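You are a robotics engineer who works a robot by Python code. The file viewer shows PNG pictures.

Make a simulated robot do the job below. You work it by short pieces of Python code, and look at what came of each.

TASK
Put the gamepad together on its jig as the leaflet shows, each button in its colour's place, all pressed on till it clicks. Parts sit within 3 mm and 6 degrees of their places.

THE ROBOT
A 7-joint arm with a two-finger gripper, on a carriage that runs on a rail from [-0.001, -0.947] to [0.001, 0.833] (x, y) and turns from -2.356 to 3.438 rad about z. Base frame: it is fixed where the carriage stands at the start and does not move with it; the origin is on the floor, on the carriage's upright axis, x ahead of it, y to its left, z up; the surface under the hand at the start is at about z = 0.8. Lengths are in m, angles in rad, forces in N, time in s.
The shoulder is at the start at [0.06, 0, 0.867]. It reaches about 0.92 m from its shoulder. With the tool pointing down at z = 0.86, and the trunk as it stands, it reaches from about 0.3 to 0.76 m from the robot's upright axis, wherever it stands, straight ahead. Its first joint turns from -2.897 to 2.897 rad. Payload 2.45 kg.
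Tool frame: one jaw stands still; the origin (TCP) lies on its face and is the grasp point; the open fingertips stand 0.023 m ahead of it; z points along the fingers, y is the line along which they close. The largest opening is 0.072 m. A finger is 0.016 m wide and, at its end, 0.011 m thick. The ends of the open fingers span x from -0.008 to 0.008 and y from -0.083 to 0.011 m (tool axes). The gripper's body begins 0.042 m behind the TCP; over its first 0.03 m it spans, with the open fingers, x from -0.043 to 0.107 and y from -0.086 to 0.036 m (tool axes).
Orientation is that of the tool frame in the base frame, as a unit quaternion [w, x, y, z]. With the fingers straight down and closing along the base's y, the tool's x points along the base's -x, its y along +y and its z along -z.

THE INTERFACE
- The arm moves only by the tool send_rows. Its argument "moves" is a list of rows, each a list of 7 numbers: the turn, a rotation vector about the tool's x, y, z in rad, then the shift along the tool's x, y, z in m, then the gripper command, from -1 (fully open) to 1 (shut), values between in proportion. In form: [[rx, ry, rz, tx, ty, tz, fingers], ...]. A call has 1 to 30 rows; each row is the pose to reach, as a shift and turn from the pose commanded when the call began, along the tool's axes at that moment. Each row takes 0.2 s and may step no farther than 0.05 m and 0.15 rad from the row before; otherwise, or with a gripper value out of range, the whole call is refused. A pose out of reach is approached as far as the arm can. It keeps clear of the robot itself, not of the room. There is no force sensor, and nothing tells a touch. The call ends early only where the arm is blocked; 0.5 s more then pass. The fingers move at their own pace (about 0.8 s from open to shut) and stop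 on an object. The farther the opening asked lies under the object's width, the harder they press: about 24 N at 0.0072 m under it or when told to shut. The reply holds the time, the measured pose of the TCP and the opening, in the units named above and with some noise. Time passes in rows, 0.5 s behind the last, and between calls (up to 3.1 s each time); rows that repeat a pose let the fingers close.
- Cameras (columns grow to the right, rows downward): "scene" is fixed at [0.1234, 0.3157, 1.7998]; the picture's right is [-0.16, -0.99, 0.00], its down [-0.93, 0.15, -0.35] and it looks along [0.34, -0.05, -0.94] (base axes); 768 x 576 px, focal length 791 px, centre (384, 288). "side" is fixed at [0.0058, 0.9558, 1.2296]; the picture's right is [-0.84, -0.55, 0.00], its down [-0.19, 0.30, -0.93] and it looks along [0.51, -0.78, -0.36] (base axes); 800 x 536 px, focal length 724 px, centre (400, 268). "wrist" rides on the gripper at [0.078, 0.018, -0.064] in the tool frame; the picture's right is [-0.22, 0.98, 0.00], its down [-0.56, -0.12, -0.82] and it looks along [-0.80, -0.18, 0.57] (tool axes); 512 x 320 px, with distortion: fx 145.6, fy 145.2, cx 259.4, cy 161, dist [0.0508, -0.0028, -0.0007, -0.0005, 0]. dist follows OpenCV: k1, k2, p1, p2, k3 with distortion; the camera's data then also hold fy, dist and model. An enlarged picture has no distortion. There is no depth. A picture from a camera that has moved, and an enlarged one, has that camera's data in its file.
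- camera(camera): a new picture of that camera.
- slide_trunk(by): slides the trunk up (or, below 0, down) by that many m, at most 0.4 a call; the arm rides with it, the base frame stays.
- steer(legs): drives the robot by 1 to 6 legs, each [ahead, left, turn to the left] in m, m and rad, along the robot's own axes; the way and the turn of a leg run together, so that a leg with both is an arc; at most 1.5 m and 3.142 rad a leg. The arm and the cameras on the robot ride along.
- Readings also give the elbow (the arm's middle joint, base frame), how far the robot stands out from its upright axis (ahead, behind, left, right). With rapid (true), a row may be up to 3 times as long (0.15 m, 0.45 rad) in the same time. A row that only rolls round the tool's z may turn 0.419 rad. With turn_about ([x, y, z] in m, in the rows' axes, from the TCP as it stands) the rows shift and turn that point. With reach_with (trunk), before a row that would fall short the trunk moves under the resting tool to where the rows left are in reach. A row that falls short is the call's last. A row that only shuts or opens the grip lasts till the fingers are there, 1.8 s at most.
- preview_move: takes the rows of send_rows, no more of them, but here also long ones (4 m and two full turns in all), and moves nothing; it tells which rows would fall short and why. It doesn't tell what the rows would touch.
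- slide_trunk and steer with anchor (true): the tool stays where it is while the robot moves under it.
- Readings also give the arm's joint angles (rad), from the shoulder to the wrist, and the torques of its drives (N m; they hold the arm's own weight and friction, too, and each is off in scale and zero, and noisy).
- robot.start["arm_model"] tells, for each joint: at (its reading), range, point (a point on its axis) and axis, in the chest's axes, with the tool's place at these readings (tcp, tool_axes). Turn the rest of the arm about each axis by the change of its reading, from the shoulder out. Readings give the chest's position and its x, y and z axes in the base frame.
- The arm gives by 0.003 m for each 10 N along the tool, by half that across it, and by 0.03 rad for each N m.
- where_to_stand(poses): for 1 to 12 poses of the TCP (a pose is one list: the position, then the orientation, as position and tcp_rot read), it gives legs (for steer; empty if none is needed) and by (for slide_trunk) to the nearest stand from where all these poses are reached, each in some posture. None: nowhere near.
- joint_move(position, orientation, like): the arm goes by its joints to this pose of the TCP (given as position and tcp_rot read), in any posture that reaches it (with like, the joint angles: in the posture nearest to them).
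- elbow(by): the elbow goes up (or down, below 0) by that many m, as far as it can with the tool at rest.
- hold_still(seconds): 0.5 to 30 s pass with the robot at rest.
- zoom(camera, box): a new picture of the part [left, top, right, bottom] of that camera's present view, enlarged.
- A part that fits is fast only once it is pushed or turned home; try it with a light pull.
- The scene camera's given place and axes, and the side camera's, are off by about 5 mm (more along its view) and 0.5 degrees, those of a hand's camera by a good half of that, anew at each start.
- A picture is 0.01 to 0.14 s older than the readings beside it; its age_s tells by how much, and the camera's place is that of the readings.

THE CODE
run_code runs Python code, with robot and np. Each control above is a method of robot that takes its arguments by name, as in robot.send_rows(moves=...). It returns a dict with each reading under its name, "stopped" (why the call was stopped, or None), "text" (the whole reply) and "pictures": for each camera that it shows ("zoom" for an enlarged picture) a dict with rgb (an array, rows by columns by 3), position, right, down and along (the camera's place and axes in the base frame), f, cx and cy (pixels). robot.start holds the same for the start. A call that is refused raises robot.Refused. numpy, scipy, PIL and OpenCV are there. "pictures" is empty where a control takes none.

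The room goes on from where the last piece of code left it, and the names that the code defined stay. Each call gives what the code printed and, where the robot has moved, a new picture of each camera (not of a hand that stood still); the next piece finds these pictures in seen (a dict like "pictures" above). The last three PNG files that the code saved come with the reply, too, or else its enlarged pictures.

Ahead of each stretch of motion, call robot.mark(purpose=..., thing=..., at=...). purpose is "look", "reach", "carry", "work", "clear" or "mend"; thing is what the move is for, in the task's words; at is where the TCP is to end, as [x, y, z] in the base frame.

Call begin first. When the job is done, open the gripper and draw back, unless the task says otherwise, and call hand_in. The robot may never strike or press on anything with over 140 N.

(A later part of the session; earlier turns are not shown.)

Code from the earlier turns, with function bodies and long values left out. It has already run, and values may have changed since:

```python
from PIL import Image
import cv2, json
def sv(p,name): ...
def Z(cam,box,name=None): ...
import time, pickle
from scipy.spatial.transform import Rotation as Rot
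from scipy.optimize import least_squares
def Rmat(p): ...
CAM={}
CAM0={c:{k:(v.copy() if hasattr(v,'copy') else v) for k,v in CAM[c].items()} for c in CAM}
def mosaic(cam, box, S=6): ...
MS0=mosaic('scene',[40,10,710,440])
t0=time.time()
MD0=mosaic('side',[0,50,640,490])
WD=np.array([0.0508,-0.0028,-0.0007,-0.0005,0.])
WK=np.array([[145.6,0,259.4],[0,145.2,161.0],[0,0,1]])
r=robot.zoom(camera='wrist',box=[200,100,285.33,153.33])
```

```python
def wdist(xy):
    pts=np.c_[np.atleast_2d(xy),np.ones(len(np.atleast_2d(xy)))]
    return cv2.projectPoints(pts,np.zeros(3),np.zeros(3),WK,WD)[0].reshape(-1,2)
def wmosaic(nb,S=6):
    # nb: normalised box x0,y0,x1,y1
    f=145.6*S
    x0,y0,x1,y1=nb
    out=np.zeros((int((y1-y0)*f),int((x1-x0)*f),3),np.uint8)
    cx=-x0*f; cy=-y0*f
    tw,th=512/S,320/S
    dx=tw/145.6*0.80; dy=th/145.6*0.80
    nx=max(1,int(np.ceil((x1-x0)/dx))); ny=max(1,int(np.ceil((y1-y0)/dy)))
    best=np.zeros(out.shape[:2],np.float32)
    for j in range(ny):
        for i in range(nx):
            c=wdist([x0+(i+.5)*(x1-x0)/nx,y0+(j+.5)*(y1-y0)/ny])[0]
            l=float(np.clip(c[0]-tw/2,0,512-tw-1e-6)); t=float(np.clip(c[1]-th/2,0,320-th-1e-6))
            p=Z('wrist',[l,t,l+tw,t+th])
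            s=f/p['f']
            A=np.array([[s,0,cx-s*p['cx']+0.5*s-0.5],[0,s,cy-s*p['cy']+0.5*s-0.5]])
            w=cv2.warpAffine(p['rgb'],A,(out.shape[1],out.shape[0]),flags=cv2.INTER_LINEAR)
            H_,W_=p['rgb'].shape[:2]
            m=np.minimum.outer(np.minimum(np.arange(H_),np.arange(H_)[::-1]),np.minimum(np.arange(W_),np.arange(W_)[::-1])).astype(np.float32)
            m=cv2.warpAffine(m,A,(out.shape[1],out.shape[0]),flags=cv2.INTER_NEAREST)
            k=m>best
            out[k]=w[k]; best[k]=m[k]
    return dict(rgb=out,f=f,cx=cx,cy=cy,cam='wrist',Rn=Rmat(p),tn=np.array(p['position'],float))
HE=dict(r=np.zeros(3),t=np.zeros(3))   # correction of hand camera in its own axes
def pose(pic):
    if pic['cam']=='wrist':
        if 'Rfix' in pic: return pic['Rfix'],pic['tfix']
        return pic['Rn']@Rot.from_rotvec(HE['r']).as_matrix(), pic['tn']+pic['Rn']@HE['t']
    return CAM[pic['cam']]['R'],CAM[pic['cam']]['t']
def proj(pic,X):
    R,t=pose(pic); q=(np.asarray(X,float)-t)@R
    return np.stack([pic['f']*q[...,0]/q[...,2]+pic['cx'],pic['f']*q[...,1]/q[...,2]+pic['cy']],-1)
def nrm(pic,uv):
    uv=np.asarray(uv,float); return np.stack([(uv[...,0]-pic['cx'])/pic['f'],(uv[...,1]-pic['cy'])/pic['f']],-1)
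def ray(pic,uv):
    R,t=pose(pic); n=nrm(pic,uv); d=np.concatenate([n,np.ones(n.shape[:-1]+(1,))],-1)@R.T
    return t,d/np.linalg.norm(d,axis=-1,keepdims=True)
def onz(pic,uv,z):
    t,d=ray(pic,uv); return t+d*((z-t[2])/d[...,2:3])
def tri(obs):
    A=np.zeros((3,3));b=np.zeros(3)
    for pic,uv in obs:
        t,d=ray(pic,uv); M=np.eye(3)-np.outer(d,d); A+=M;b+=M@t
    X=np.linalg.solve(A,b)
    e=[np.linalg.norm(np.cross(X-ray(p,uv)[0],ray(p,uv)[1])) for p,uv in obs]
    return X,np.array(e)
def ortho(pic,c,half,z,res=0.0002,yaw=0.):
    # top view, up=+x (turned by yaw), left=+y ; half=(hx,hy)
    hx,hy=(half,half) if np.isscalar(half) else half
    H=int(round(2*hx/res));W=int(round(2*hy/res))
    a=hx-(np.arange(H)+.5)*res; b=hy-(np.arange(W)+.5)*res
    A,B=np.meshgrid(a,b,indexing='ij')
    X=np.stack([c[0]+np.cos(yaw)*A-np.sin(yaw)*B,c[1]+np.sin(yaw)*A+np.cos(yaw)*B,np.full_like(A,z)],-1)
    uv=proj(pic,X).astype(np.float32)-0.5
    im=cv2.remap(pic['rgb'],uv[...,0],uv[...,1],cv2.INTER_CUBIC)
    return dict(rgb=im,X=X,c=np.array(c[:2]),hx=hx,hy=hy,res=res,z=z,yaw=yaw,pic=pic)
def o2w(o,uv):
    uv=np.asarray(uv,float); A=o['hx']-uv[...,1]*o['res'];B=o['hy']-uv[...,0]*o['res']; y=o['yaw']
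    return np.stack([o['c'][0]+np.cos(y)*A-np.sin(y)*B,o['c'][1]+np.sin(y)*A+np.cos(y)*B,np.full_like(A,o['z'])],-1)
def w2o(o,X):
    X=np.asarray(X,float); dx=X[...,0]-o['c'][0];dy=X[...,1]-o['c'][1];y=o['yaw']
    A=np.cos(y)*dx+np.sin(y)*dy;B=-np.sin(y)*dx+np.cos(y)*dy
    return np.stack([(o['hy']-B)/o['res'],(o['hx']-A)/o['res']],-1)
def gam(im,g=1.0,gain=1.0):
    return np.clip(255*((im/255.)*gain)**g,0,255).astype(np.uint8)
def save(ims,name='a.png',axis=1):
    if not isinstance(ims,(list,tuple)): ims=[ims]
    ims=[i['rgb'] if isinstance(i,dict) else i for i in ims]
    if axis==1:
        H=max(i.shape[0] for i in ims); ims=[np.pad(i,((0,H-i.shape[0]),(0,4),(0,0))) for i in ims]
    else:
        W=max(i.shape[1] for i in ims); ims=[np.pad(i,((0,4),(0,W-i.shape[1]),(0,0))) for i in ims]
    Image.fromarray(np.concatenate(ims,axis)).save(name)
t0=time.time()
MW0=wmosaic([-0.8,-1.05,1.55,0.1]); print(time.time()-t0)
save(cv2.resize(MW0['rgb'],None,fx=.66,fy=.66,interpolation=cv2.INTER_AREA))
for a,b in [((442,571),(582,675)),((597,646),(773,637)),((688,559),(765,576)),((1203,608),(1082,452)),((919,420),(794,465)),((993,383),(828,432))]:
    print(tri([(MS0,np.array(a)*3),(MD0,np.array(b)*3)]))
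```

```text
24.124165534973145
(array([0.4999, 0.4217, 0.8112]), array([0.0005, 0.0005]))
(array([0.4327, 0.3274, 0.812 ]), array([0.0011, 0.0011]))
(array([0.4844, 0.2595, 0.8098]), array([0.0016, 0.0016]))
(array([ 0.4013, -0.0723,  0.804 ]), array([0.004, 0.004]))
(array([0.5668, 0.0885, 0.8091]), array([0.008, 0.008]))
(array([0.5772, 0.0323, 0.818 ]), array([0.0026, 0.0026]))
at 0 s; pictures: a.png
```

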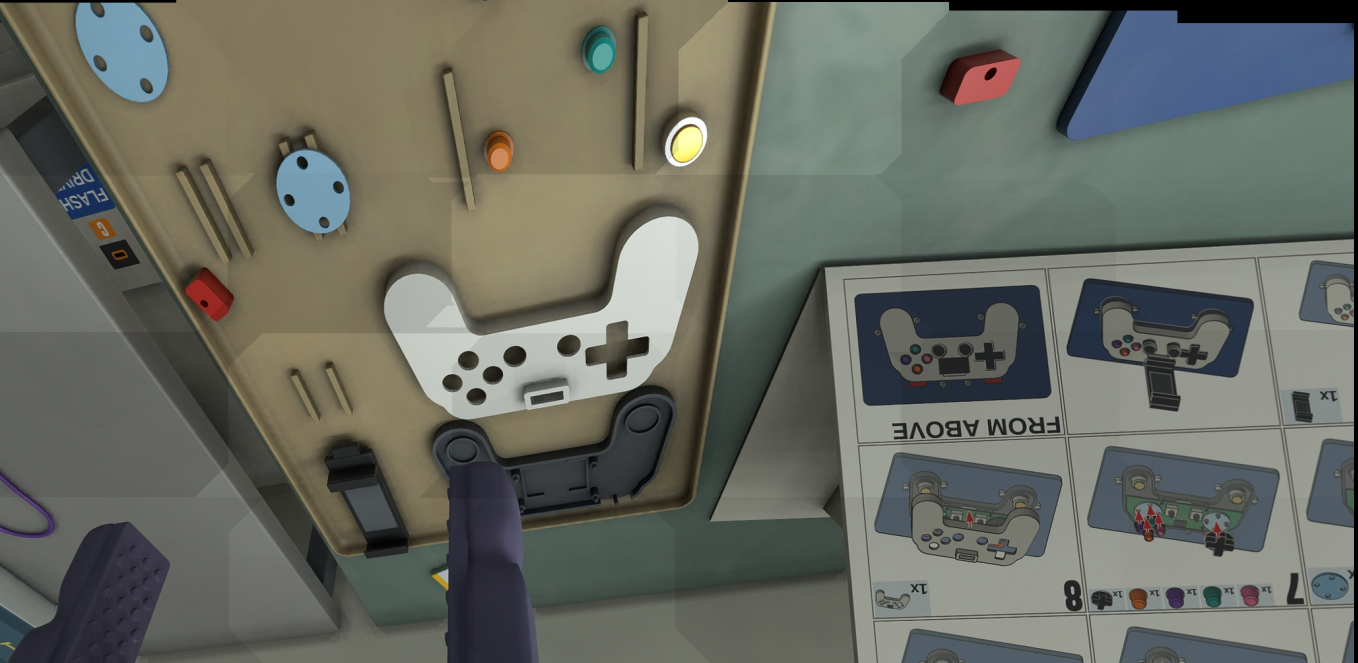

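```python
from scipy import ndimage as ndi
def fitcirc(P):
    A=np.c_[2*P,np.ones(len(P))]; s=np.linalg.lstsq(A,(P**2).sum(1),rcond=None)[0]
    c=s[:2]; r=np.sqrt(s[2]+c@c)
    f=lambda q: np.linalg.norm(P-q[:2],axis=1)-q[2]
    o=least_squares(f,np.r_[c,r],loss='soft_l1',f_scale=max(0.02*r,1e-9)); return o.x[:2],o.x[2],np.median(np.abs(f(o.x)))
def hole(pic,uv,z,r,inner=False,show=None):
    # centre of round hole in a uniform surface; returns pixel in pic
    c=onz(pic,uv,z); res=r/25
    for it in range(2):
        o=ortho(pic,c,r*2.0,z,res); im=cv2.GaussianBlur(o['rgb'].astype(np.float32),(0,0),0.8)
        n=im.shape[0]; yy,xx=np.mgrid[:n,:n]+.5; rr=np.hypot(yy-n/2,xx-n/2)*res
        bg=np.median(im[(rr>1.25*r)&(rr<1.55*r)],0)
        d=np.linalg.norm(im-bg,axis=-1)
        pts=[]
        for a in np.linspace(0,2*np.pi,72,endpoint=False):
            s=np.linspace(1.55*r,0.4*r,80)/res
            v=ndi.map_coordinates(d,[n/2+s*np.sin(a)-.5,n/2+s*np.cos(a)-.5],order=1)
            thr=max(0.3*np.median(d[rr<0.7*r]),8)
            k=np.argmax(v>thr)
            if k==0: continue
            top=v[k:k+12].max(); k=np.argmax(v>top/2)
            if k==0: continue
            fr=(top/2-v[k-1])/(v[k]-v[k-1]); ss=s[k-1]+fr*(s[k]-s[k-1])
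            pts.append([n/2+ss*np.cos(a),n/2+ss*np.sin(a)])
        pts=np.array(pts); cc,rad,e=fitcirc(pts)
        c=o2w(o,cc)
    if show is not None:
        v=o['rgb'].copy(); cv2.circle(v,(int((cc[0]-.5)*16),int((cc[1]-.5)*16)),int(rad*16),(255,0,255),1,cv2.LINE_AA,4); show.append(v)
    return proj(pic,c),rad*res,e*res
OBS=[]  # (name,pic,uv,sigma_px)
def grid(ims,n=10):
    ims=[i['rgb'] if isinstance(i,dict) else i for i in ims]
    H=max(i.shape[0] for i in ims);W=max(i.shape[1] for i in ims)
    ims=[np.pad(i,((0,H-i.shape[0]+2),(0,W-i.shape[1]+2),(0,0))) for i in ims]
    while len(ims)%n: ims.append(np.zeros_like(ims[0]))
    return np.concatenate([np.concatenate(ims[i:i+n],1) for i in range(0,len(ims),n)],0)
c=[0.50,0.04]
save([ortho(p,c,(0.19,0.15),0.812,0.0005) for p in (MS0,MD0,MW0)])
```

```text
at 0 s; pictures: a.png
```

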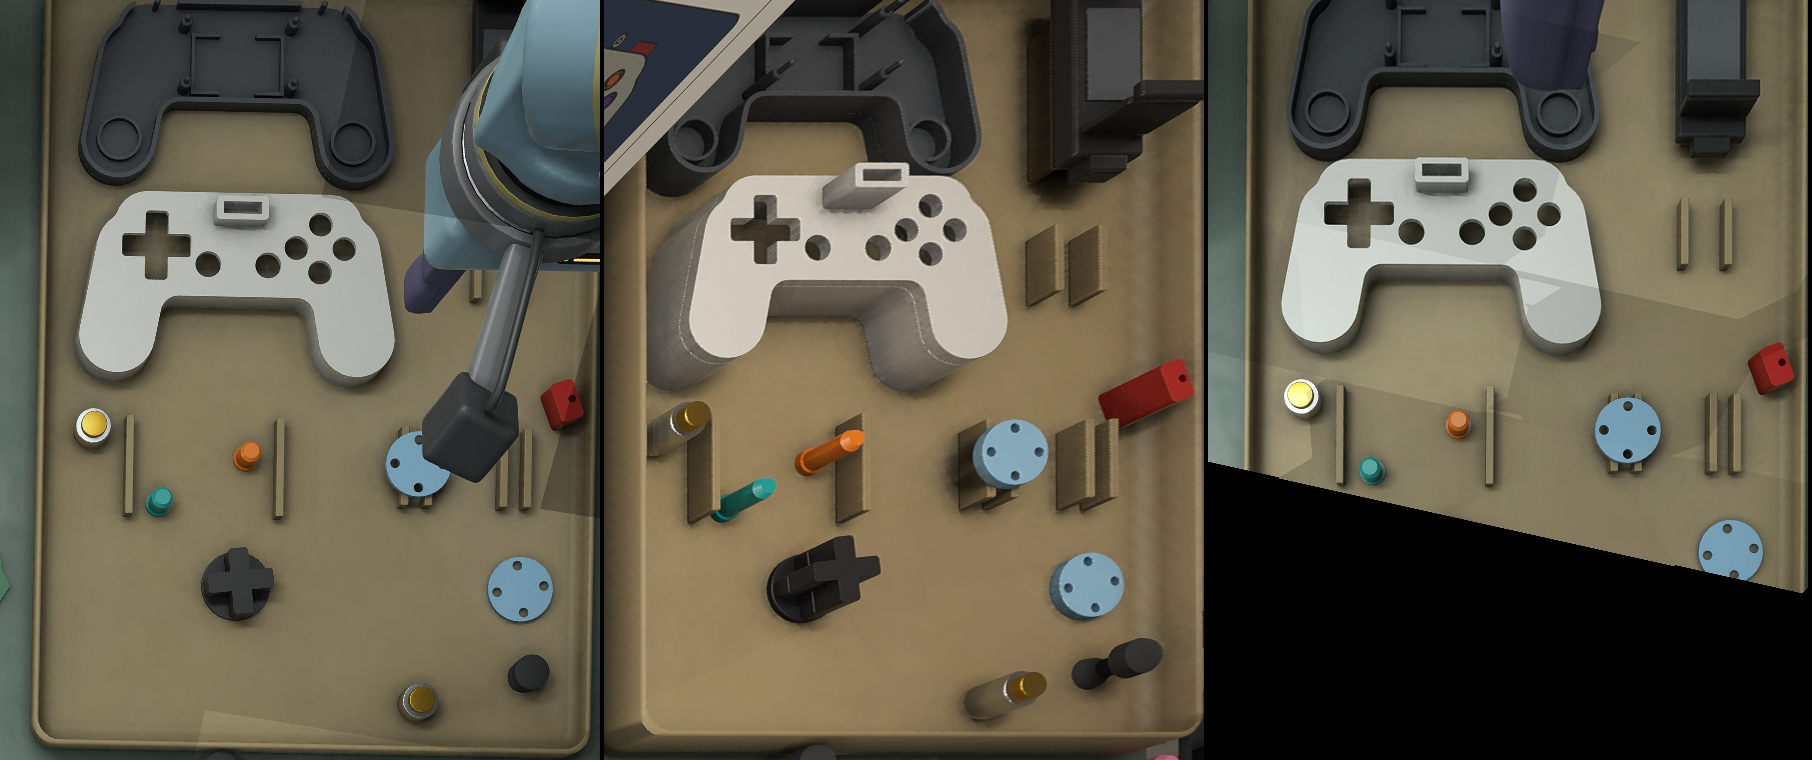

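```python
O=[ortho(p,c,(0.19,0.15),0.812,0.0005) for p in (MS0,MD0,MW0)]
F={'fL':[(208,264),(817,247),(1411,231),.0062],'fR':[(267,265),(878,247),(1472,232),.0062],
'fW':[(296,248),(906,229),(1500,214),.0057],'fN':[(320,224),(930,205),(1524,190),.0057],'fE':[(344,249),(954,230),(1549,214),.0057],'fS':[(319,272),(930,254),(1524,238),.0057],
'p1W':[(395,463),(991,451),(1604,430),.0023],'p1S':[(418,487),(1015,475),(1627,454),.0023],'p1N':[None,(1015,428),(1628,406),.0023],'p1E':[None,(1038,452),(1651,430),.0023],
'p2W':[(497,592),(1068,587),(1707,555),.0023],'p2N':[(517,566),(1088,561),(1728,528),.0023],'p2E':[(543,586),(1115,580),(1754,549),.0023],'p2S':[(523,612),(1095,607),None,.0023],
't2':[(572,398),(1182,378),(1781,361),.0019]}
sh=[]
for n,v in F.items():
    for i in range(3):
        if v[i] is None: continue
        X=o2w(O[i],(v[i][0]-604*i,v[i][1])); pic=O[i]['pic']
        uv,rad,e=hole(pic,proj(pic,X),0.812,v[3],show=sh)
        print(n,i,round(rad*1000,2),round(e*1000,3),end=' | ')
        OBS.append((n,pic,uv,0.7))
    print()
save(grid(sh,12))
c2=[0.43,0.33]
O2=[ortho(p,c2,(0.12,0.2),0.803,0.0005) for p in (MS0,MD0,MW0)]
save(O2[:2],'b.png')
```

```text
fL 0 6.38 0.033 | fL 1 6.39 0.055 | fL 2 6.5 0.019 | 
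fR 0 6.39 0.031 | fR 1 6.41 0.037 | fR 2 6.48 0.04 | 
fW 0 5.9 0.033 | fW 1 5.88 0.049 | fW 2 5.97 0.024 | 
fN 0 5.88 0.034 | fN 1 5.88 0.045 | fN 2 5.95 0.03 | 
fE 0 5.88 0.038 | fE 1 5.89 0.049 | fE 2 5.96 0.024 | 
fS 0 5.89 0.034 | fS 1 5.9 0.049 | fS 2 5.97 0.019 | 
p1W 0 2.38 0.013 | p1W 1 2.37 0.038 | p1W 2 2.42 0.015 | 
p1S 0 2.36 0.015 | p1S 1 2.36 0.042 | p1S 2 2.41 0.013 | 
p1N 1 2.37 0.048 | p1N 2 2.41 0.012 | 
p1E 1 2.37 0.038 | p1E 2 2.4 0.014 | 
p2W 0 2.39 0.014 | p2W 1 2.34 0.039 | p2W 2 2.38 0.009 | 
p2N 0 2.39 0.01 | p2N 1 2.33 0.047 | p2N 2 2.38 0.01 | 
p2E 0 2.39 0.01 | p2E 1 2.31 0.031 | p2E 2 2.37 0.009 | 
p2S 0 2.39 0.014 | p2S 1 2.31 0.048 | 
t2 0 1.91 0.017 | t2 1 1.98 0.053 | t2 2 1.96 0.023 |
at 0 s; pictures: a.png, b.png
```

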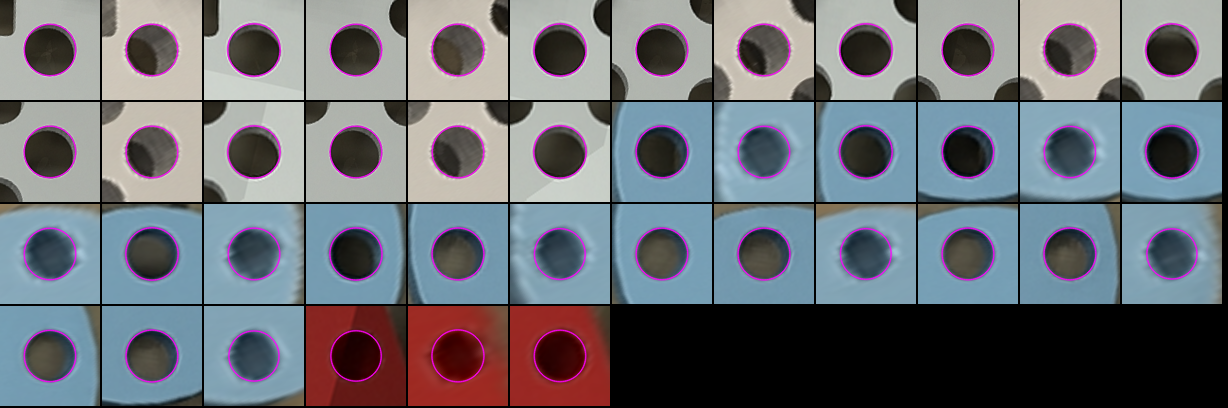

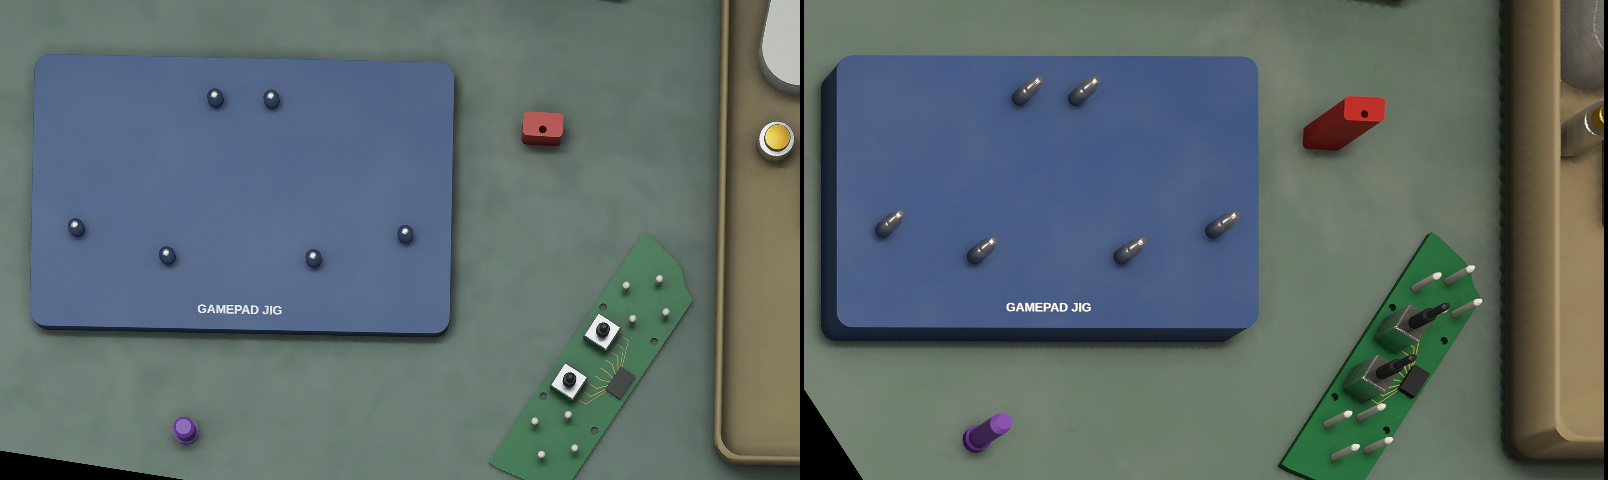

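```python
F={'b1':[(603,307),(1392,307),.0018],'b2':[(654,341),(1444,340),.0018],'b3':[(543,396),(1335,396),.0018],'b4':[(594,430),(1386,429),.0018],'t1':[(542,129),(1364,113),.0019]}
sh=[]
for n,v in F.items():
    for i in range(2):
        X=o2w(O2[i],(v[i][0]-804*i,v[i][1])); pic=O2[i]['pic']
        uv,rad,e=hole(pic,proj(pic,X),0.803,v[2],show=sh)
        print(n,i,round(rad*1000,2),round(e*1000,3),end=' | ')
        OBS.append((n,pic,uv,0.7))
uv,rad,e=hole(MW0,np.array([990,74])/.66,0.812,.0019,show=sh); OBS.append(('t1',MW0,uv,0.7))
save(grid(sh,12))
# leaflet: homographies from hand picked corners, then patch match
def gray(im): return cv2.cvtColor(im,cv2.COLOR_RGB2GRAY).astype(np.float32)
def subpix(res):
    _,m,_,(x,y)=cv2.minMaxLoc(res)
    if x==0 or y==0 or x==res.shape[1]-1 or y==res.shape[0]-1: return None,m
    dx=.5*(res[y,x-1]-res[y,x+1])/(res[y,x-1]-2*res[y,x]+res[y,x+1]); dy=.5*(res[y-1,x]-res[y+1,x])/(res[y-1,x]-2*res[y,x]+res[y+1,x])
    return np.array([x+dx,y+dy]),m
def hmatch(pa,pb,H,pts,w=24,s=14,thr=0.9):
    # H maps continuous px of a to b
    T=np.array([[1,0,.5],[0,1,.5],[0,0,1]]); Hi=np.linalg.inv(T)@H@T
    A=cv2.GaussianBlur(gray(pa['rgb']),(0,0),1.2); B=cv2.warpPerspective(gray(pb['rgb']),Hi,(A.shape[1],A.shape[0]),flags=cv2.INTER_CUBIC|cv2.WARP_INVERSE_MAP)
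    B=cv2.GaussianBlur(B,(0,0),1.0)
    out=[]
    for x,y in pts.astype(int):
        if x<w+s or y<w+s: continue
        t=A[y-w:y+w+1,x-w:x+w+1]; b=B[y-w-s:y+w+s+1,x-w-s:x+w+s+1]
        if b.shape!=(2*(w+s)+1,)*2 or b.min()<=0: continue
        q,m=subpix(cv2.matchTemplate(b,t,cv2.TM_CCOEFF_NORMED))
        if q is None or m<thr: continue
        ub=cv2.perspectiveTransform(np.array([[[x+.5+q[0]-s,y+.5+q[1]-s]]]),H)[0,0]
        out.append(((x,y),np.array([x+.5,y+.5]),ub))
    return out
mask=np.zeros(MS0['rgb'].shape[:2],np.uint8); cv2.fillPoly(mask,[np.array([(30,30),(735,45),(722,452),(130,441)])*3],255)
lp=cv2.goodFeaturesToTrack(gray(MS0['rgb']),150,0.03,70,mask=mask,blockSize=9)[:,0]
HS=cv2.findHomography(np.array([(730,86),(718,452),(132,440),(214,74)])*3.,np.array([(562,184),(693,539),(120,787),(132,262)])*3.)[0]
HW=cv2.findHomography(np.array([(718,452),(572,448),(560,217),(725,220)])*3.,np.array([(844,280),(1046,269),(1098,620),(876,626)])/.66)[0]
LM={}
for nm,pb,H in (('d',MD0,HS),('w',MW0,HW)):
    for s in (40,8,5):
        m=hmatch(MS0,pb,H,lp,s=s,thr=0.8 if s>10 else 0.92)
        H,inl=cv2.findHomography(np.array([k[1] for k in m]),np.array([k[2] for k in m]),cv2.RANSAC,3 if s>10 else 1.0)
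        print(nm,len(m),inl.sum())
    LM[nm]=[k for k,i in zip(m,inl[:,0]) if i]
    print(np.std(cv2.perspectiveTransform(np.array([[k[1] for k in LM[nm]]]),H)[0]-np.array([k[2] for k in LM[nm]]),0))
```

```text
b1 0 2.05 0.075 | b1 1 1.92 0.028 | b2 0 2.0 0.018 | b2 1 1.91 0.027 | b3 0 2.01 0.019 | b3 1 1.94 0.042 | b4 0 2.02 0.03 | b4 1 1.93 0.024 | t1 0 1.92 0.01 | t1 1 1.93 0.026 | d 141 141
d 142 142
d 142 142
[0.0275 0.0422]
w 55 55
w 58 58
w 58 58
[0.058  0.0912]
at 0 s; pictures: a.png
```

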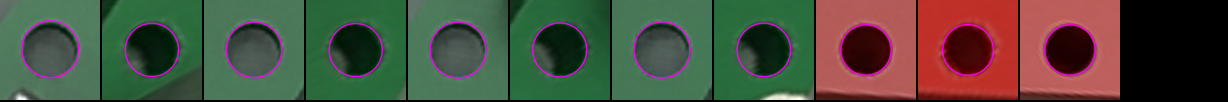

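```python
for k in LM['d']: OBS.append(('L%d_%d'%k[0],MD0,k[2],0.7))
for k in LM['w']: OBS.append(('L%d_%d'%k[0],MW0,k[2],0.7))
for key in set(k[0] for k in LM['d']+LM['w']): OBS.append(('L%d_%d'%key,MS0,np.array(key)+.5,0.7))
def crop(pic,u,v,w,h,s=4,g=0.6,ticks=10):
    u=int(u);v=int(v)
    im=np.pad(pic['rgb'],((h,h),(w,w),(0,0)))[v:v+2*h,u:u+2*w]
    im=cv2.resize(gam(im,g),None,fx=s,fy=s,interpolation=cv2.INTER_CUBIC)
    im=np.ascontiguousarray(im)
    if ticks:
        for x in range((u-w)//ticks*ticks+ticks,u+w,ticks):
            big=x%(5*ticks)==0
            cv2.line(im,(int((x-u+w)*s),0),(int((x-u+w)*s),10 if big else 5),(255,255,0),1)
            if big: cv2.putText(im,str(x),(int((x-u+w)*s)-14,22),0,.4,(255,255,0),1)
        for y in range((v-h)//ticks*ticks+ticks,v+h,ticks):
            big=y%(5*ticks)==0
            cv2.line(im,(0,int((y-v+h)*s)),(10 if big else 5,int((y-v+h)*s)),(255,255,0),1)
            if big: cv2.putText(im,str(y),(12,int((y-v+h)*s)+4),0,.4,(255,255,0),1)
    return im
save(crop(MD0,2960,470,140,140,4),'a.png')
save([crop(MW0,190,870,110,110,3),crop(MW0,730,790,110,110,3)],'b.png')
save([crop(MS0,3240,1230,90,90,4)],'c.png')
```

```text
at 0 s; pictures: a.png, b.png, c.png
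```

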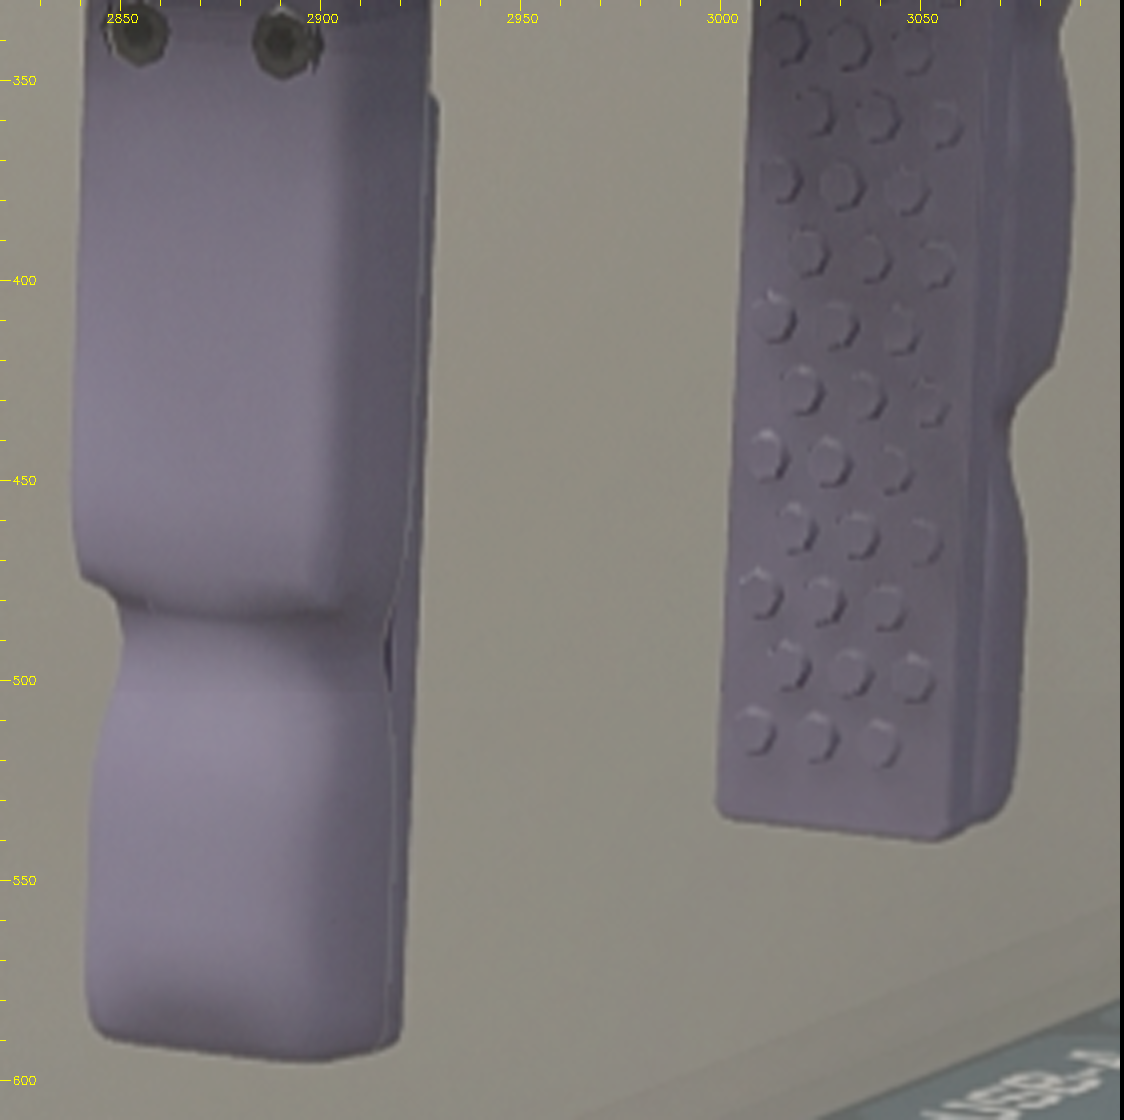

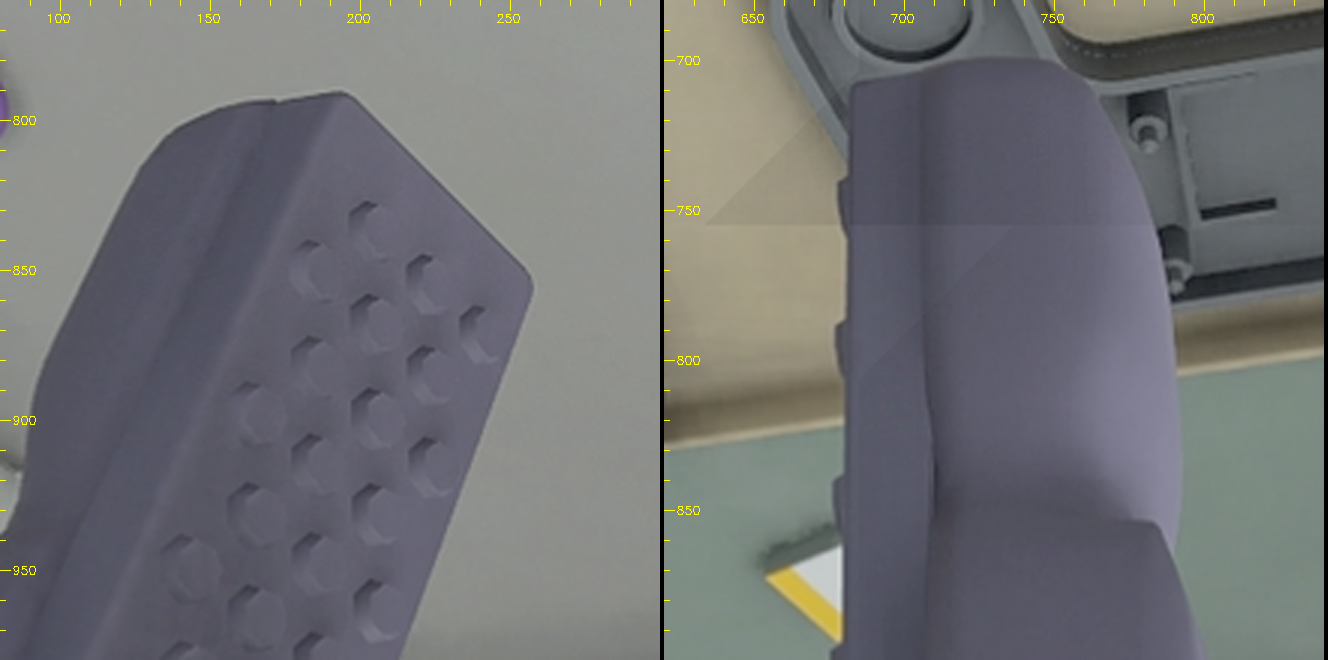

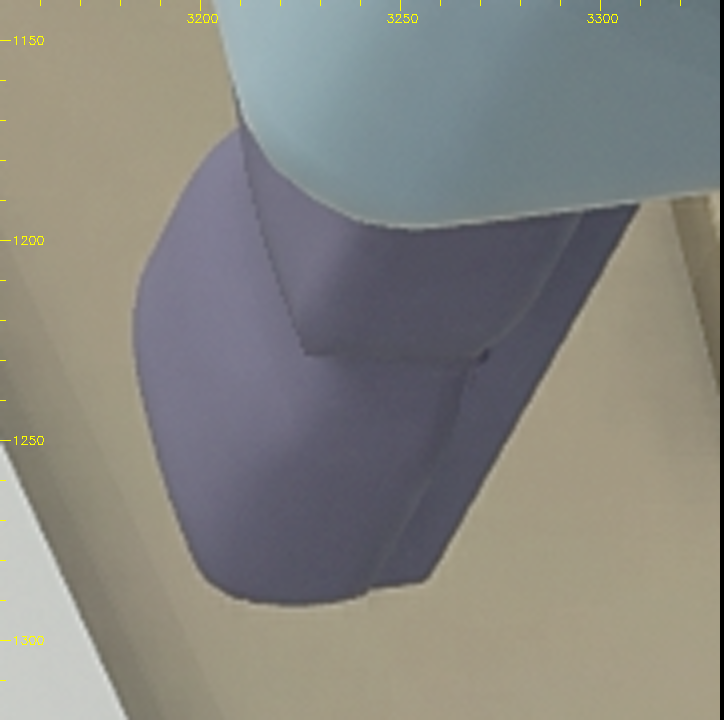

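```python
from scipy.sparse import lil_matrix
# nominal hand-eye
R0=np.diag([-1.,1.,-1.])
al=np.array([-0.7998,-0.1785,0.5731]); 
tHE=np.array([0.078,0.018,-0.064])
al=np.array([0,0,0.])
Rw=R0.T@MW0['Rn']; print(Rw.T)
# nominal: right has no z
a=Rw[:,2].copy(); rt=np.array([a[1],-a[0],0]); rt/=np.linalg.norm(rt)
print(rt, np.cross(a,rt))
print((np.array([0,0,-0.008])-tHE)/np.linalg.norm(np.array([0,0,-0.008])-tHE), -tHE[:2]/np.linalg.norm(tHE[:2]), a[:2]/np.linalg.norm(a[:2]), np.degrees(np.arcsin(a[2])))
def fk(q):
    m=robot.start['arm_model']; R=np.eye(3); t=np.zeros(3)
    for i in range(7):
        ax=np.array(m['axis'][i]); ax=ax/np.linalg.norm(ax); p=np.array(m['point'][i])
        Ri=Rot.from_rotvec(ax*(q[i]-m['at'][i])).as_matrix()
        t=R@(p-Ri@p)+t; R=R@Ri
    return R@np.array(m['tool_axes']).T, R@np.array(m['tcp'])+t
print(fk(robot.start['joint angles']), robot.start['joint angles'], robot.start['tcp_rot'],robot.start['position'])
```

```text
[[-0.2171  0.9762  0.0011]
 [-0.5596 -0.1235 -0.8195]
 [-0.7999 -0.1785  0.573 ]]
[-0.2178  0.976   0.    ] [-0.5593 -0.1248 -0.8195]
[-0.7984 -0.1842  0.5732] [-0.9744 -0.2249] [-0.976  -0.2178] 34.96180950724252
(array([[-1.    ,  0.0011, -0.0009],
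       [ 0.0011,  1.    , -0.0007],
       [ 0.0009, -0.0007, -1.    ]]), array([0.4623, 0.0507, 0.1842])) [-0.138, 0.106, -0.014, 1.686, -0.48, 1.613, -0.356] [0.0, 0.001, 1.0, 0.0] [0.4622, 0.0489, 1.0515]
at 0 s; pictures: none, as the robot has not moved
```

```python
RHE0=np.array([rt,np.cross(a,rt),a]).T; RHE0=Rmat(dict(right=RHE0[:,0],down=RHE0[:,1],along=RHE0[:,2]))
tHE0=np.array([0.0782,0.0177,-0.064])
HEc=dict(R=RHE0.copy(),t=tHE0.copy())
VIEW={}
def addview(name,Rn,tn,sp=0.0005,sr=0.002):
    R=Rn@RHE0.T; t=tn-R@tHE0
    VIEW[name]=dict(R0=R,t0=t,R=R.copy(),t=t.copy(),sp=sp,sr=sr)
def pose(pic):
    if pic['cam']=='wrist':
        v=VIEW[pic['view']]; return v['R']@HEc['R'], v['t']+v['R']@HEc['t']
    return CAM[pic['cam']]['R'],CAM[pic['cam']]['t']
addview('v0',MW0['Rn'],MW0['tn']); print(VIEW['v0'])
for p in (MS0,MD0,MW0): p['view']='v0'
TL0={'A1':((0.008,-0.0722,0.023),0.0004),'A2':((-0.008,-0.0722,0.023),0.0004),'B1':((0.008,0,0.023),0.0004)}
TOBS=[('A1',MW0,(195.5,789.5),1.5),('A2',MW0,(259,854),1.5),('B1',MW0,(682,708),1.5),
('A1',MD0,(3056.5,541),1.5),('A2',MD0,(2998.5,534),1.5),('B1',MD0,(2920.5,591),1.5),('B1',MS0,(3256,1285.5),1.5)]
LEVEL=[(['fL','fR','fW','fN','fE','fS'],5e-5),(['p1W','p1N','p1E','p1S'],5e-5),(['p2W','p2N','p2E','p2S'],5e-5),(['b1','b2','b3','b4'],5e-5)]
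LMK={}; TL={}
def BA(verbose=True,extra=None):
    from collections import defaultdict
    by=defaultdict(list)
    for n,p,uv,s in OBS: by[n].append((p,uv))
    names=[n for n in by if len(by[n])>1]
    for n in names: LMK[n]=tri(by[n])[0]
    tn=list(TL0); vn=list(VIEW)
    iv={v:18+6*i for i,v in enumerate(vn)}; k=18+6*len(vn)
    it={n:k+3*i for i,n in enumerate(tn)}; k+=3*len(tn)
    il={n:k+3*i for i,n in enumerate(names)}; k+=3*len(names)
    x0=np.zeros(k)
    for j,c in enumerate(['scene','side']):
        x0[6*j:6*j+3]=Rot.from_matrix(CAM0[c]['R'].T@CAM[c]['R']).as_rotvec(); x0[6*j+3:6*j+6]=CAM0[c]['R'].T@(CAM[c]['t']-CAM0[c]['t'])
    x0[12:15]=Rot.from_matrix(RHE0.T@HEc['R']).as_rotvec(); x0[15:18]=HEc['t']-tHE0
    for v in vn:
        x0[iv[v]:iv[v]+3]=Rot.from_matrix(VIEW[v]['R0'].T@VIEW[v]['R']).as_rotvec(); x0[iv[v]+3:iv[v]+6]=VIEW[v]['t']-VIEW[v]['t0']
    for n in tn: x0[it[n]:it[n]+3]=TL.get(n,TL0[n][0])
    for n in names: x0[il[n]:il[n]+3]=LMK[n]
    ob=[(n,p,nrm(p,uv),s/p['f'],False) for n,p,uv,s in OBS if n in il]+[(n,p,nrm(p,uv),s/p['f'],True) for n,p,uv,s in TOBS]
    N=np.array([o[2] for o in ob]); S=np.array([o[3] for o in ob]); istool=np.array([o[4] for o in ob])
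    ix=np.array([(it if o[4] else il)[o[0]] for o in ob])
    ci=np.array([{'scene':0,'side':1}.get(o[1]['cam'],2+vn.index(o[1]['view']) if o[1]['cam']=='wrist' else 0) for o in ob])
    vi=np.array([vn.index(o[1]['view']) if o[1].get('view') in vn else 0 for o in ob])
    VR0=np.array([VIEW[v]['R0'] for v in vn]); Vt0=np.array([VIEW[v]['t0'] for v in vn])
    sig=np.r_[[.009]*3,.005,.005,.01,[.009]*3,.005,.005,.01,[.005]*3,[.003]*3]
    sig=np.r_[sig,np.concatenate([[VIEW[v]['sr']]*3+[VIEW[v]['sp']]*3 for v in vn]),np.concatenate([np.ones(3)*TL0[n][1] for n in tn])]
    mu=np.r_[np.zeros(18+6*len(vn)),np.concatenate([TL0[n][0] for n in tn])]
    lev=[([il[n]+2 for n in g if n in il],s) for g,s in LEVEL]; lev=[l for l in lev if len(l[0])>1]
    def unpack(x):
        Rs=[CAM0[c]['R']@Rot.from_rotvec(x[6*j:6*j+3]).as_matrix() for j,c in enumerate(['scene','side'])]
        ts=[CAM0[c]['t']+CAM0[c]['R']@x[6*j+3:6*j+6] for j,c in enumerate(['scene','side'])]
        Rh=RHE0@Rot.from_rotvec(x[12:15]).as_matrix(); th=tHE0+x[15:18]
        xv=x[18:18+6*len(vn)].reshape(-1,6)
        VR=VR0@Rot.from_rotvec(xv[:,:3]).as_matrix(); Vt=Vt0+xv[:,3:]
        return np.concatenate([Rs,VR@Rh]),np.concatenate([ts,Vt+VR@th]),Rh,th,VR,Vt
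    def res(x):
        CR,Ct,Rh,th,VR,Vt=unpack(x)
        X=x[ix[:,None]+np.arange(3)]
        X=np.where(istool[:,None],np.einsum('nij,nj->ni',VR[vi],X)+Vt[vi],X)
        q=np.einsum('nji,nj->ni',CR[ci],X-Ct[ci])
        e=(q[:,:2]/q[:,2:]-N)/S[:,None]
        e=e/np.sqrt(np.sqrt(1+(e**2).sum(1,keepdims=True)/9))
        return np.concatenate([e.ravel(),(x[:len(mu)]-mu)/sig]+[(x[g]-x[g].mean())/s for g,s in lev])
    x=x0.copy()
    for iter in range(8):
        r0=res(x); J=np.zeros((len(r0),k))
        for j in range(k):
            d=np.zeros(k); d[j]=1e-7; J[:,j]=(res(x+d)-r0)/1e-7
        dx=np.linalg.solve(J.T@J,-J.T@r0); x+=dx
        if np.abs(dx).max()<2e-6: break
    CR,Ct,Rh,th,VR,Vt=unpack(x)
    for j,c in enumerate(['scene','side']): CAM[c]['R']=CR[j]; CAM[c]['t']=Ct[j]
    HEc['R']=Rh;HEc['t']=th
    for i,v in enumerate(vn): VIEW[v]['R']=VR[i];VIEW[v]['t']=Vt[i]
    for n in tn: TL[n]=x[it[n]:it[n]+3].copy()
    for n in names: LMK[n]=x[il[n]:il[n]+3].copy()
    r0=res(x); C=np.linalg.inv(J.T@J); sd=np.sqrt(np.diag(C))
    if verbose:
        print('chi2',r0@r0,len(r0)-k)
        print('scene',x[:6]*1000,sd[:6]*1000); print('side',x[6:12]*1000,sd[6:12]*1000); print('HE',x[12:18]*1000,sd[12:18]*1000)
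        for v in vn: print(v,x[iv[v]:iv[v]+6]*1000)
        for n in tn: print(n,TL[n]*1000)
        e=np.linalg.norm(r0[:2*len(ob)].reshape(-1,2),axis=1)
        print('worst',[(ob[i][0],ob[i][1]['cam'],ob[i][1].get('view'),round(e[i],1)) for i in np.argsort(-e)[:6]])
    return {n:sd[il[n]:il[n]+3] for n in names}
sd=BA()
for n in LMK:
    if n[0]!='L': print(n,LMK[n],sd[n]*1000)
```

```text
{'R0': array([[-1.    , -0.0008, -0.0002],
       [-0.0008,  1.    , -0.0011],
       [ 0.0002, -0.0011, -1.    ]]), 't0': array([0.4628, 0.0515, 1.0513]), 'R': array([[-1.    , -0.0008, -0.0002],
       [-0.0008,  1.    , -0.0011],
       [ 0.0002, -0.0011, -1.    ]]), 't': array([0.4628, 0.0515, 1.0513]), 'sp': 0.0005, 'sr': 0.002}
chi2 10142.498112599244 336
scene [-3.962   6.7098 -1.7786 -8.4221 -5.3253  3.2173] [3.254  2.8181 3.1482 2.6159 2.9072 5.1699]
side [ 0.0102 -1.4551  4.5216  2.2519 -3.3898  9.6065] [2.4446 2.9252 3.4177 3.1298 2.6707 6.222 ]
HE [-4.2205  6.0546  0.7789  4.0532  0.0901  0.157 ] [3.2749 3.04   3.0755 0.7104 0.6296 0.7022]
v0 [-0.5382 -0.9344 -0.4223 -0.0648 -0.034  -0.034 ]
A1 [  7.916  -72.1967  23.0007]
A2 [ -7.7733 -72.4007  23.0329]
B1 [ 7.8266  0.1741 22.9853]
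worst [('p2W', 'wrist', 'v0', np.float64(12.7)), ('p2E', 'wrist', 'v0', np.float64(12.5)), ('p2N', 'wrist', 'v0', np.float64(12.1)), ('p2E', 'scene', 'v0', np.float64(12.0)), ('p2N', 'scene', 'v0', np.float64(11.8)), ('t2', 'scene', 'v0', np.float64(11.8))]
fL [0.5616 0.0892 0.8189] [1.3754 1.0487 1.6219]
fR [0.5614 0.0596 0.8189] [1.3569 1.0293 1.622 ]
fW [0.5703 0.0458 0.8189] [1.3945 1.0393 1.6222]
fN [0.5821 0.0339 0.8189] [1.4507 1.0587 1.6225]
fE [0.5701 0.0222 0.8189] [1.3892 1.0642 1.6223]
fS [0.5583 0.034  0.8189] [1.3338 1.0423 1.622 ]
p1W [ 0.4662 -0.0062  0.8138] [1.1083 0.9893 1.6256]
p1S [ 0.4542 -0.018   0.8138] [1.0789 1.0339 1.6257]
p1N [ 0.4815 -0.0187  0.8138] [1.2301 1.0404 1.626 ]
p1E [ 0.4695 -0.0305  0.8138] [1.2057 1.0741 1.626 ]
p2W [ 0.4048 -0.0606  0.8067] [1.0923 1.1402 1.7059]
p2N [ 0.4183 -0.0706  0.8067] [1.1089 1.1697 1.706 ]
p2E [ 0.4083 -0.084   0.8067] [1.107  1.2457 1.7063]
p2S [ 0.3908 -0.0723  0.8067] [1.2341 1.2254 1.7065]
t2 [ 0.4985 -0.0925  0.8172] [1.2442 1.3047 1.6803]
b1 [0.3992 0.2303 0.8044] [1.3159 1.5402 1.7179]
b2 [0.3819 0.2047 0.8044] [1.2902 1.4455 1.718 ]
b3 [0.3537 0.2595 0.8044] [1.4016 1.6665 1.7187]
b4 [0.3365 0.2339 0.8044] [1.3873 1.558  1.7186]
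t1 [0.4856 0.2595 0.8141] [1.3723 1.7284 1.6808]
at 0 s; pictures: none, as the robot has not moved
```

```python
OBS_all=list(OBS); TOBS_all=list(TOBS)
OBS=[o for o in OBS_all if o[1]['cam']!='wrist']; TOBS=[o for o in TOBS_all if o[1]['cam']!='wrist']
sd=BA()
for n in LMK:
    if n[0]!='L': print(n,LMK[n],sd.get(n,np.zeros(3))*1000)
```

```text
chi2 8.348727889141632 184
scene [  3.9885  -2.4373 -18.1905  -1.3797  -2.5474   0.0895] [3.1081 2.7186 3.6122 2.517  2.6839 5.9913]
side [ 1.9543 -3.0906  2.4227 -0.8276 -1.8045  3.6651] [2.2089 3.3074 3.5153 3.553  2.485  7.0561]
HE [0. 0. 0. 0. 0. 0.] [5. 5. 5. 3. 3. 3.]
v0 [-0.0899  0.0095  0.6617 -0.041  -0.0018 -0.0222]
A1 [  8.0777 -72.2238  23.0559]
A2 [ -7.7387 -72.3248  22.9942]
B1 [ 7.6872  0.1475 22.9641]
worst [('A2', 'side', 'v0', np.float64(0.8)), ('A1', 'side', 'v0', np.float64(0.5)), ('B1', 'side', 'v0', np.float64(0.4)), ('B1', 'scene', 'v0', np.float64(0.3)), ('b1', 'scene', 'v0', np.float64(0.2)), ('b1', 'side', 'v0', np.float64(0.2))]
fL [0.5662 0.091  0.819 ] [1.329  1.0849 1.7084]
fR [0.5662 0.0611 0.819 ] [1.3074 1.0546 1.7085]
fW [0.5751 0.0471 0.819 ] [1.3505 1.0654 1.7088]
fN [0.5871 0.0352 0.819 ] [1.4153 1.0874 1.7092]
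fE [0.5751 0.0232 0.819 ] [1.3448 1.0852 1.7088]
fS [0.5632 0.0352 0.819 ] [1.2808 1.0588 1.7084]
p1W [ 0.4705 -0.0055  0.814 ] [0.9836 1.054  1.71  ]
p1S [ 0.4585 -0.0174  0.814 ] [0.9551 1.1006 1.7101]
p1N [ 0.4815 -0.0187  0.8138] [0. 0. 0.]
p1E [ 0.4695 -0.0305  0.8138] [0. 0. 0.]
p2W [ 0.4088 -0.0603  0.807 ] [0.9802 1.2863 1.7883]
p2N [ 0.4225 -0.0703  0.807 ] [0.9851 1.32   1.7884]
p2E [ 0.4125 -0.084   0.807 ] [0.9919 1.402  1.7889]
p2S [ 0.3988 -0.0739  0.807 ] [0.9921 1.3677 1.7887]
t2 [ 0.5033 -0.0923  0.8176] [1.1232 1.3979 1.7496]
b1 [0.4046 0.2295 0.8023] [1.3635 1.5899 1.7606]
b2 [0.3878 0.2036 0.8023] [1.3236 1.4754 1.7602]
b3 [0.3594 0.2587 0.8023] [1.5287 1.7468 1.7612]
b4 [0.3426 0.2328 0.8023] [1.512  1.6307 1.7607]
t1 [0.4891 0.262  0.8137] [1.3666 1.7947 1.7494]
at 0 s; pictures: none, as the robot has not moved
```

```python
W=[(LMK[n],uv,n) for n,p,uv,s in OBS_all if p['cam']=='wrist' and n in sd]
X=np.array([w[0] for w in W]);U=np.array([w[1] for w in W])
R,t=pose(MW0)
def f(x,free):
    q=(X-t-x[3:6])@(R@Rot.from_rotvec(x[:3]).as_matrix())
    e=x[6:] if free else np.zeros(4)
    return (np.c_[MW0['f']*(1+e[0])*q[:,0]/q[:,2]+MW0['cx']+e[2]*1000,MW0['f']*(1+e[1])*q[:,1]/q[:,2]+MW0['cy']+e[3]*1000]-U).ravel()
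for free in (0,1):
    o=least_squares(f,np.zeros(10),args=(free,)); print(o.x*1000,np.std(o.fun))
    print([(w[2],e.round(1)) for w,e in zip(W,o.fun.reshape(-1,2)) if w[2][0]!='L'])
```

```text
[-4.3284  7.9781 -0.6155 -6.4154  0.8327  1.3255  0.      0.      0.      0.    ] 0.08615904637458556
[('fL', array([0.1, 0. ])), ('fR', array([0., 0.])), ('fW', array([0. , 0.1])), ('fN', array([0. , 0.1])), ('fE', array([-0.1,  0. ])), ('fS', array([-0.,  0.])), ('p1W', array([-0. ,  0.1])), ('p1S', array([-0.1,  0.1])), ('p2W', array([0.1, 0. ])), ('p2N', array([0.1, 0. ])), ('p2E', array([-0., -0.])), ('t2', array([-0.2,  0.1])), ('t1', array([ 0.3, -0. ]))]
[-4.2617  7.9772 -0.6094 -6.4814  0.9601  1.4754  0.5896  0.7617  0.3423  0.211 ] 0.08172643802483132
[('fL', array([ 0.1, -0. ])), ('fR', array([ 0.1, -0. ])), ('fW', array([0.1, 0. ])), ('fN', array([0.1, 0.1])), ('fE', array([-0.,  0.])), ('fS', array([0., 0.])), ('p1W', array([-0.1,  0.1])), ('p1S', array([-0.1,  0. ])), ('p2W', array([0.1, 0. ])), ('p2N', array([ 0.1, -0. ])), ('p2E', array([-0., -0.])), ('t2', array([-0.2,  0. ])), ('t1', array([ 0.1, -0. ]))]
at 0 s; pictures: none, as the robot has not moved
```

```python
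o=least_squares(f,np.zeros(10),args=(0,))
v=VIEW['v0']; HEc['R']=v['R'].T@R@Rot.from_rotvec(o.x[:3]).as_matrix(); HEc['t']=v['R'].T@(t+o.x[3:6]-v['t'])
OBS=[(n,p,uv,0.3) for n,p,uv,s in OBS_all]; TOBS=list(TOBS_all)
import inspect
```

```text
at 0 s; pictures: none, as the robot has not moved
```

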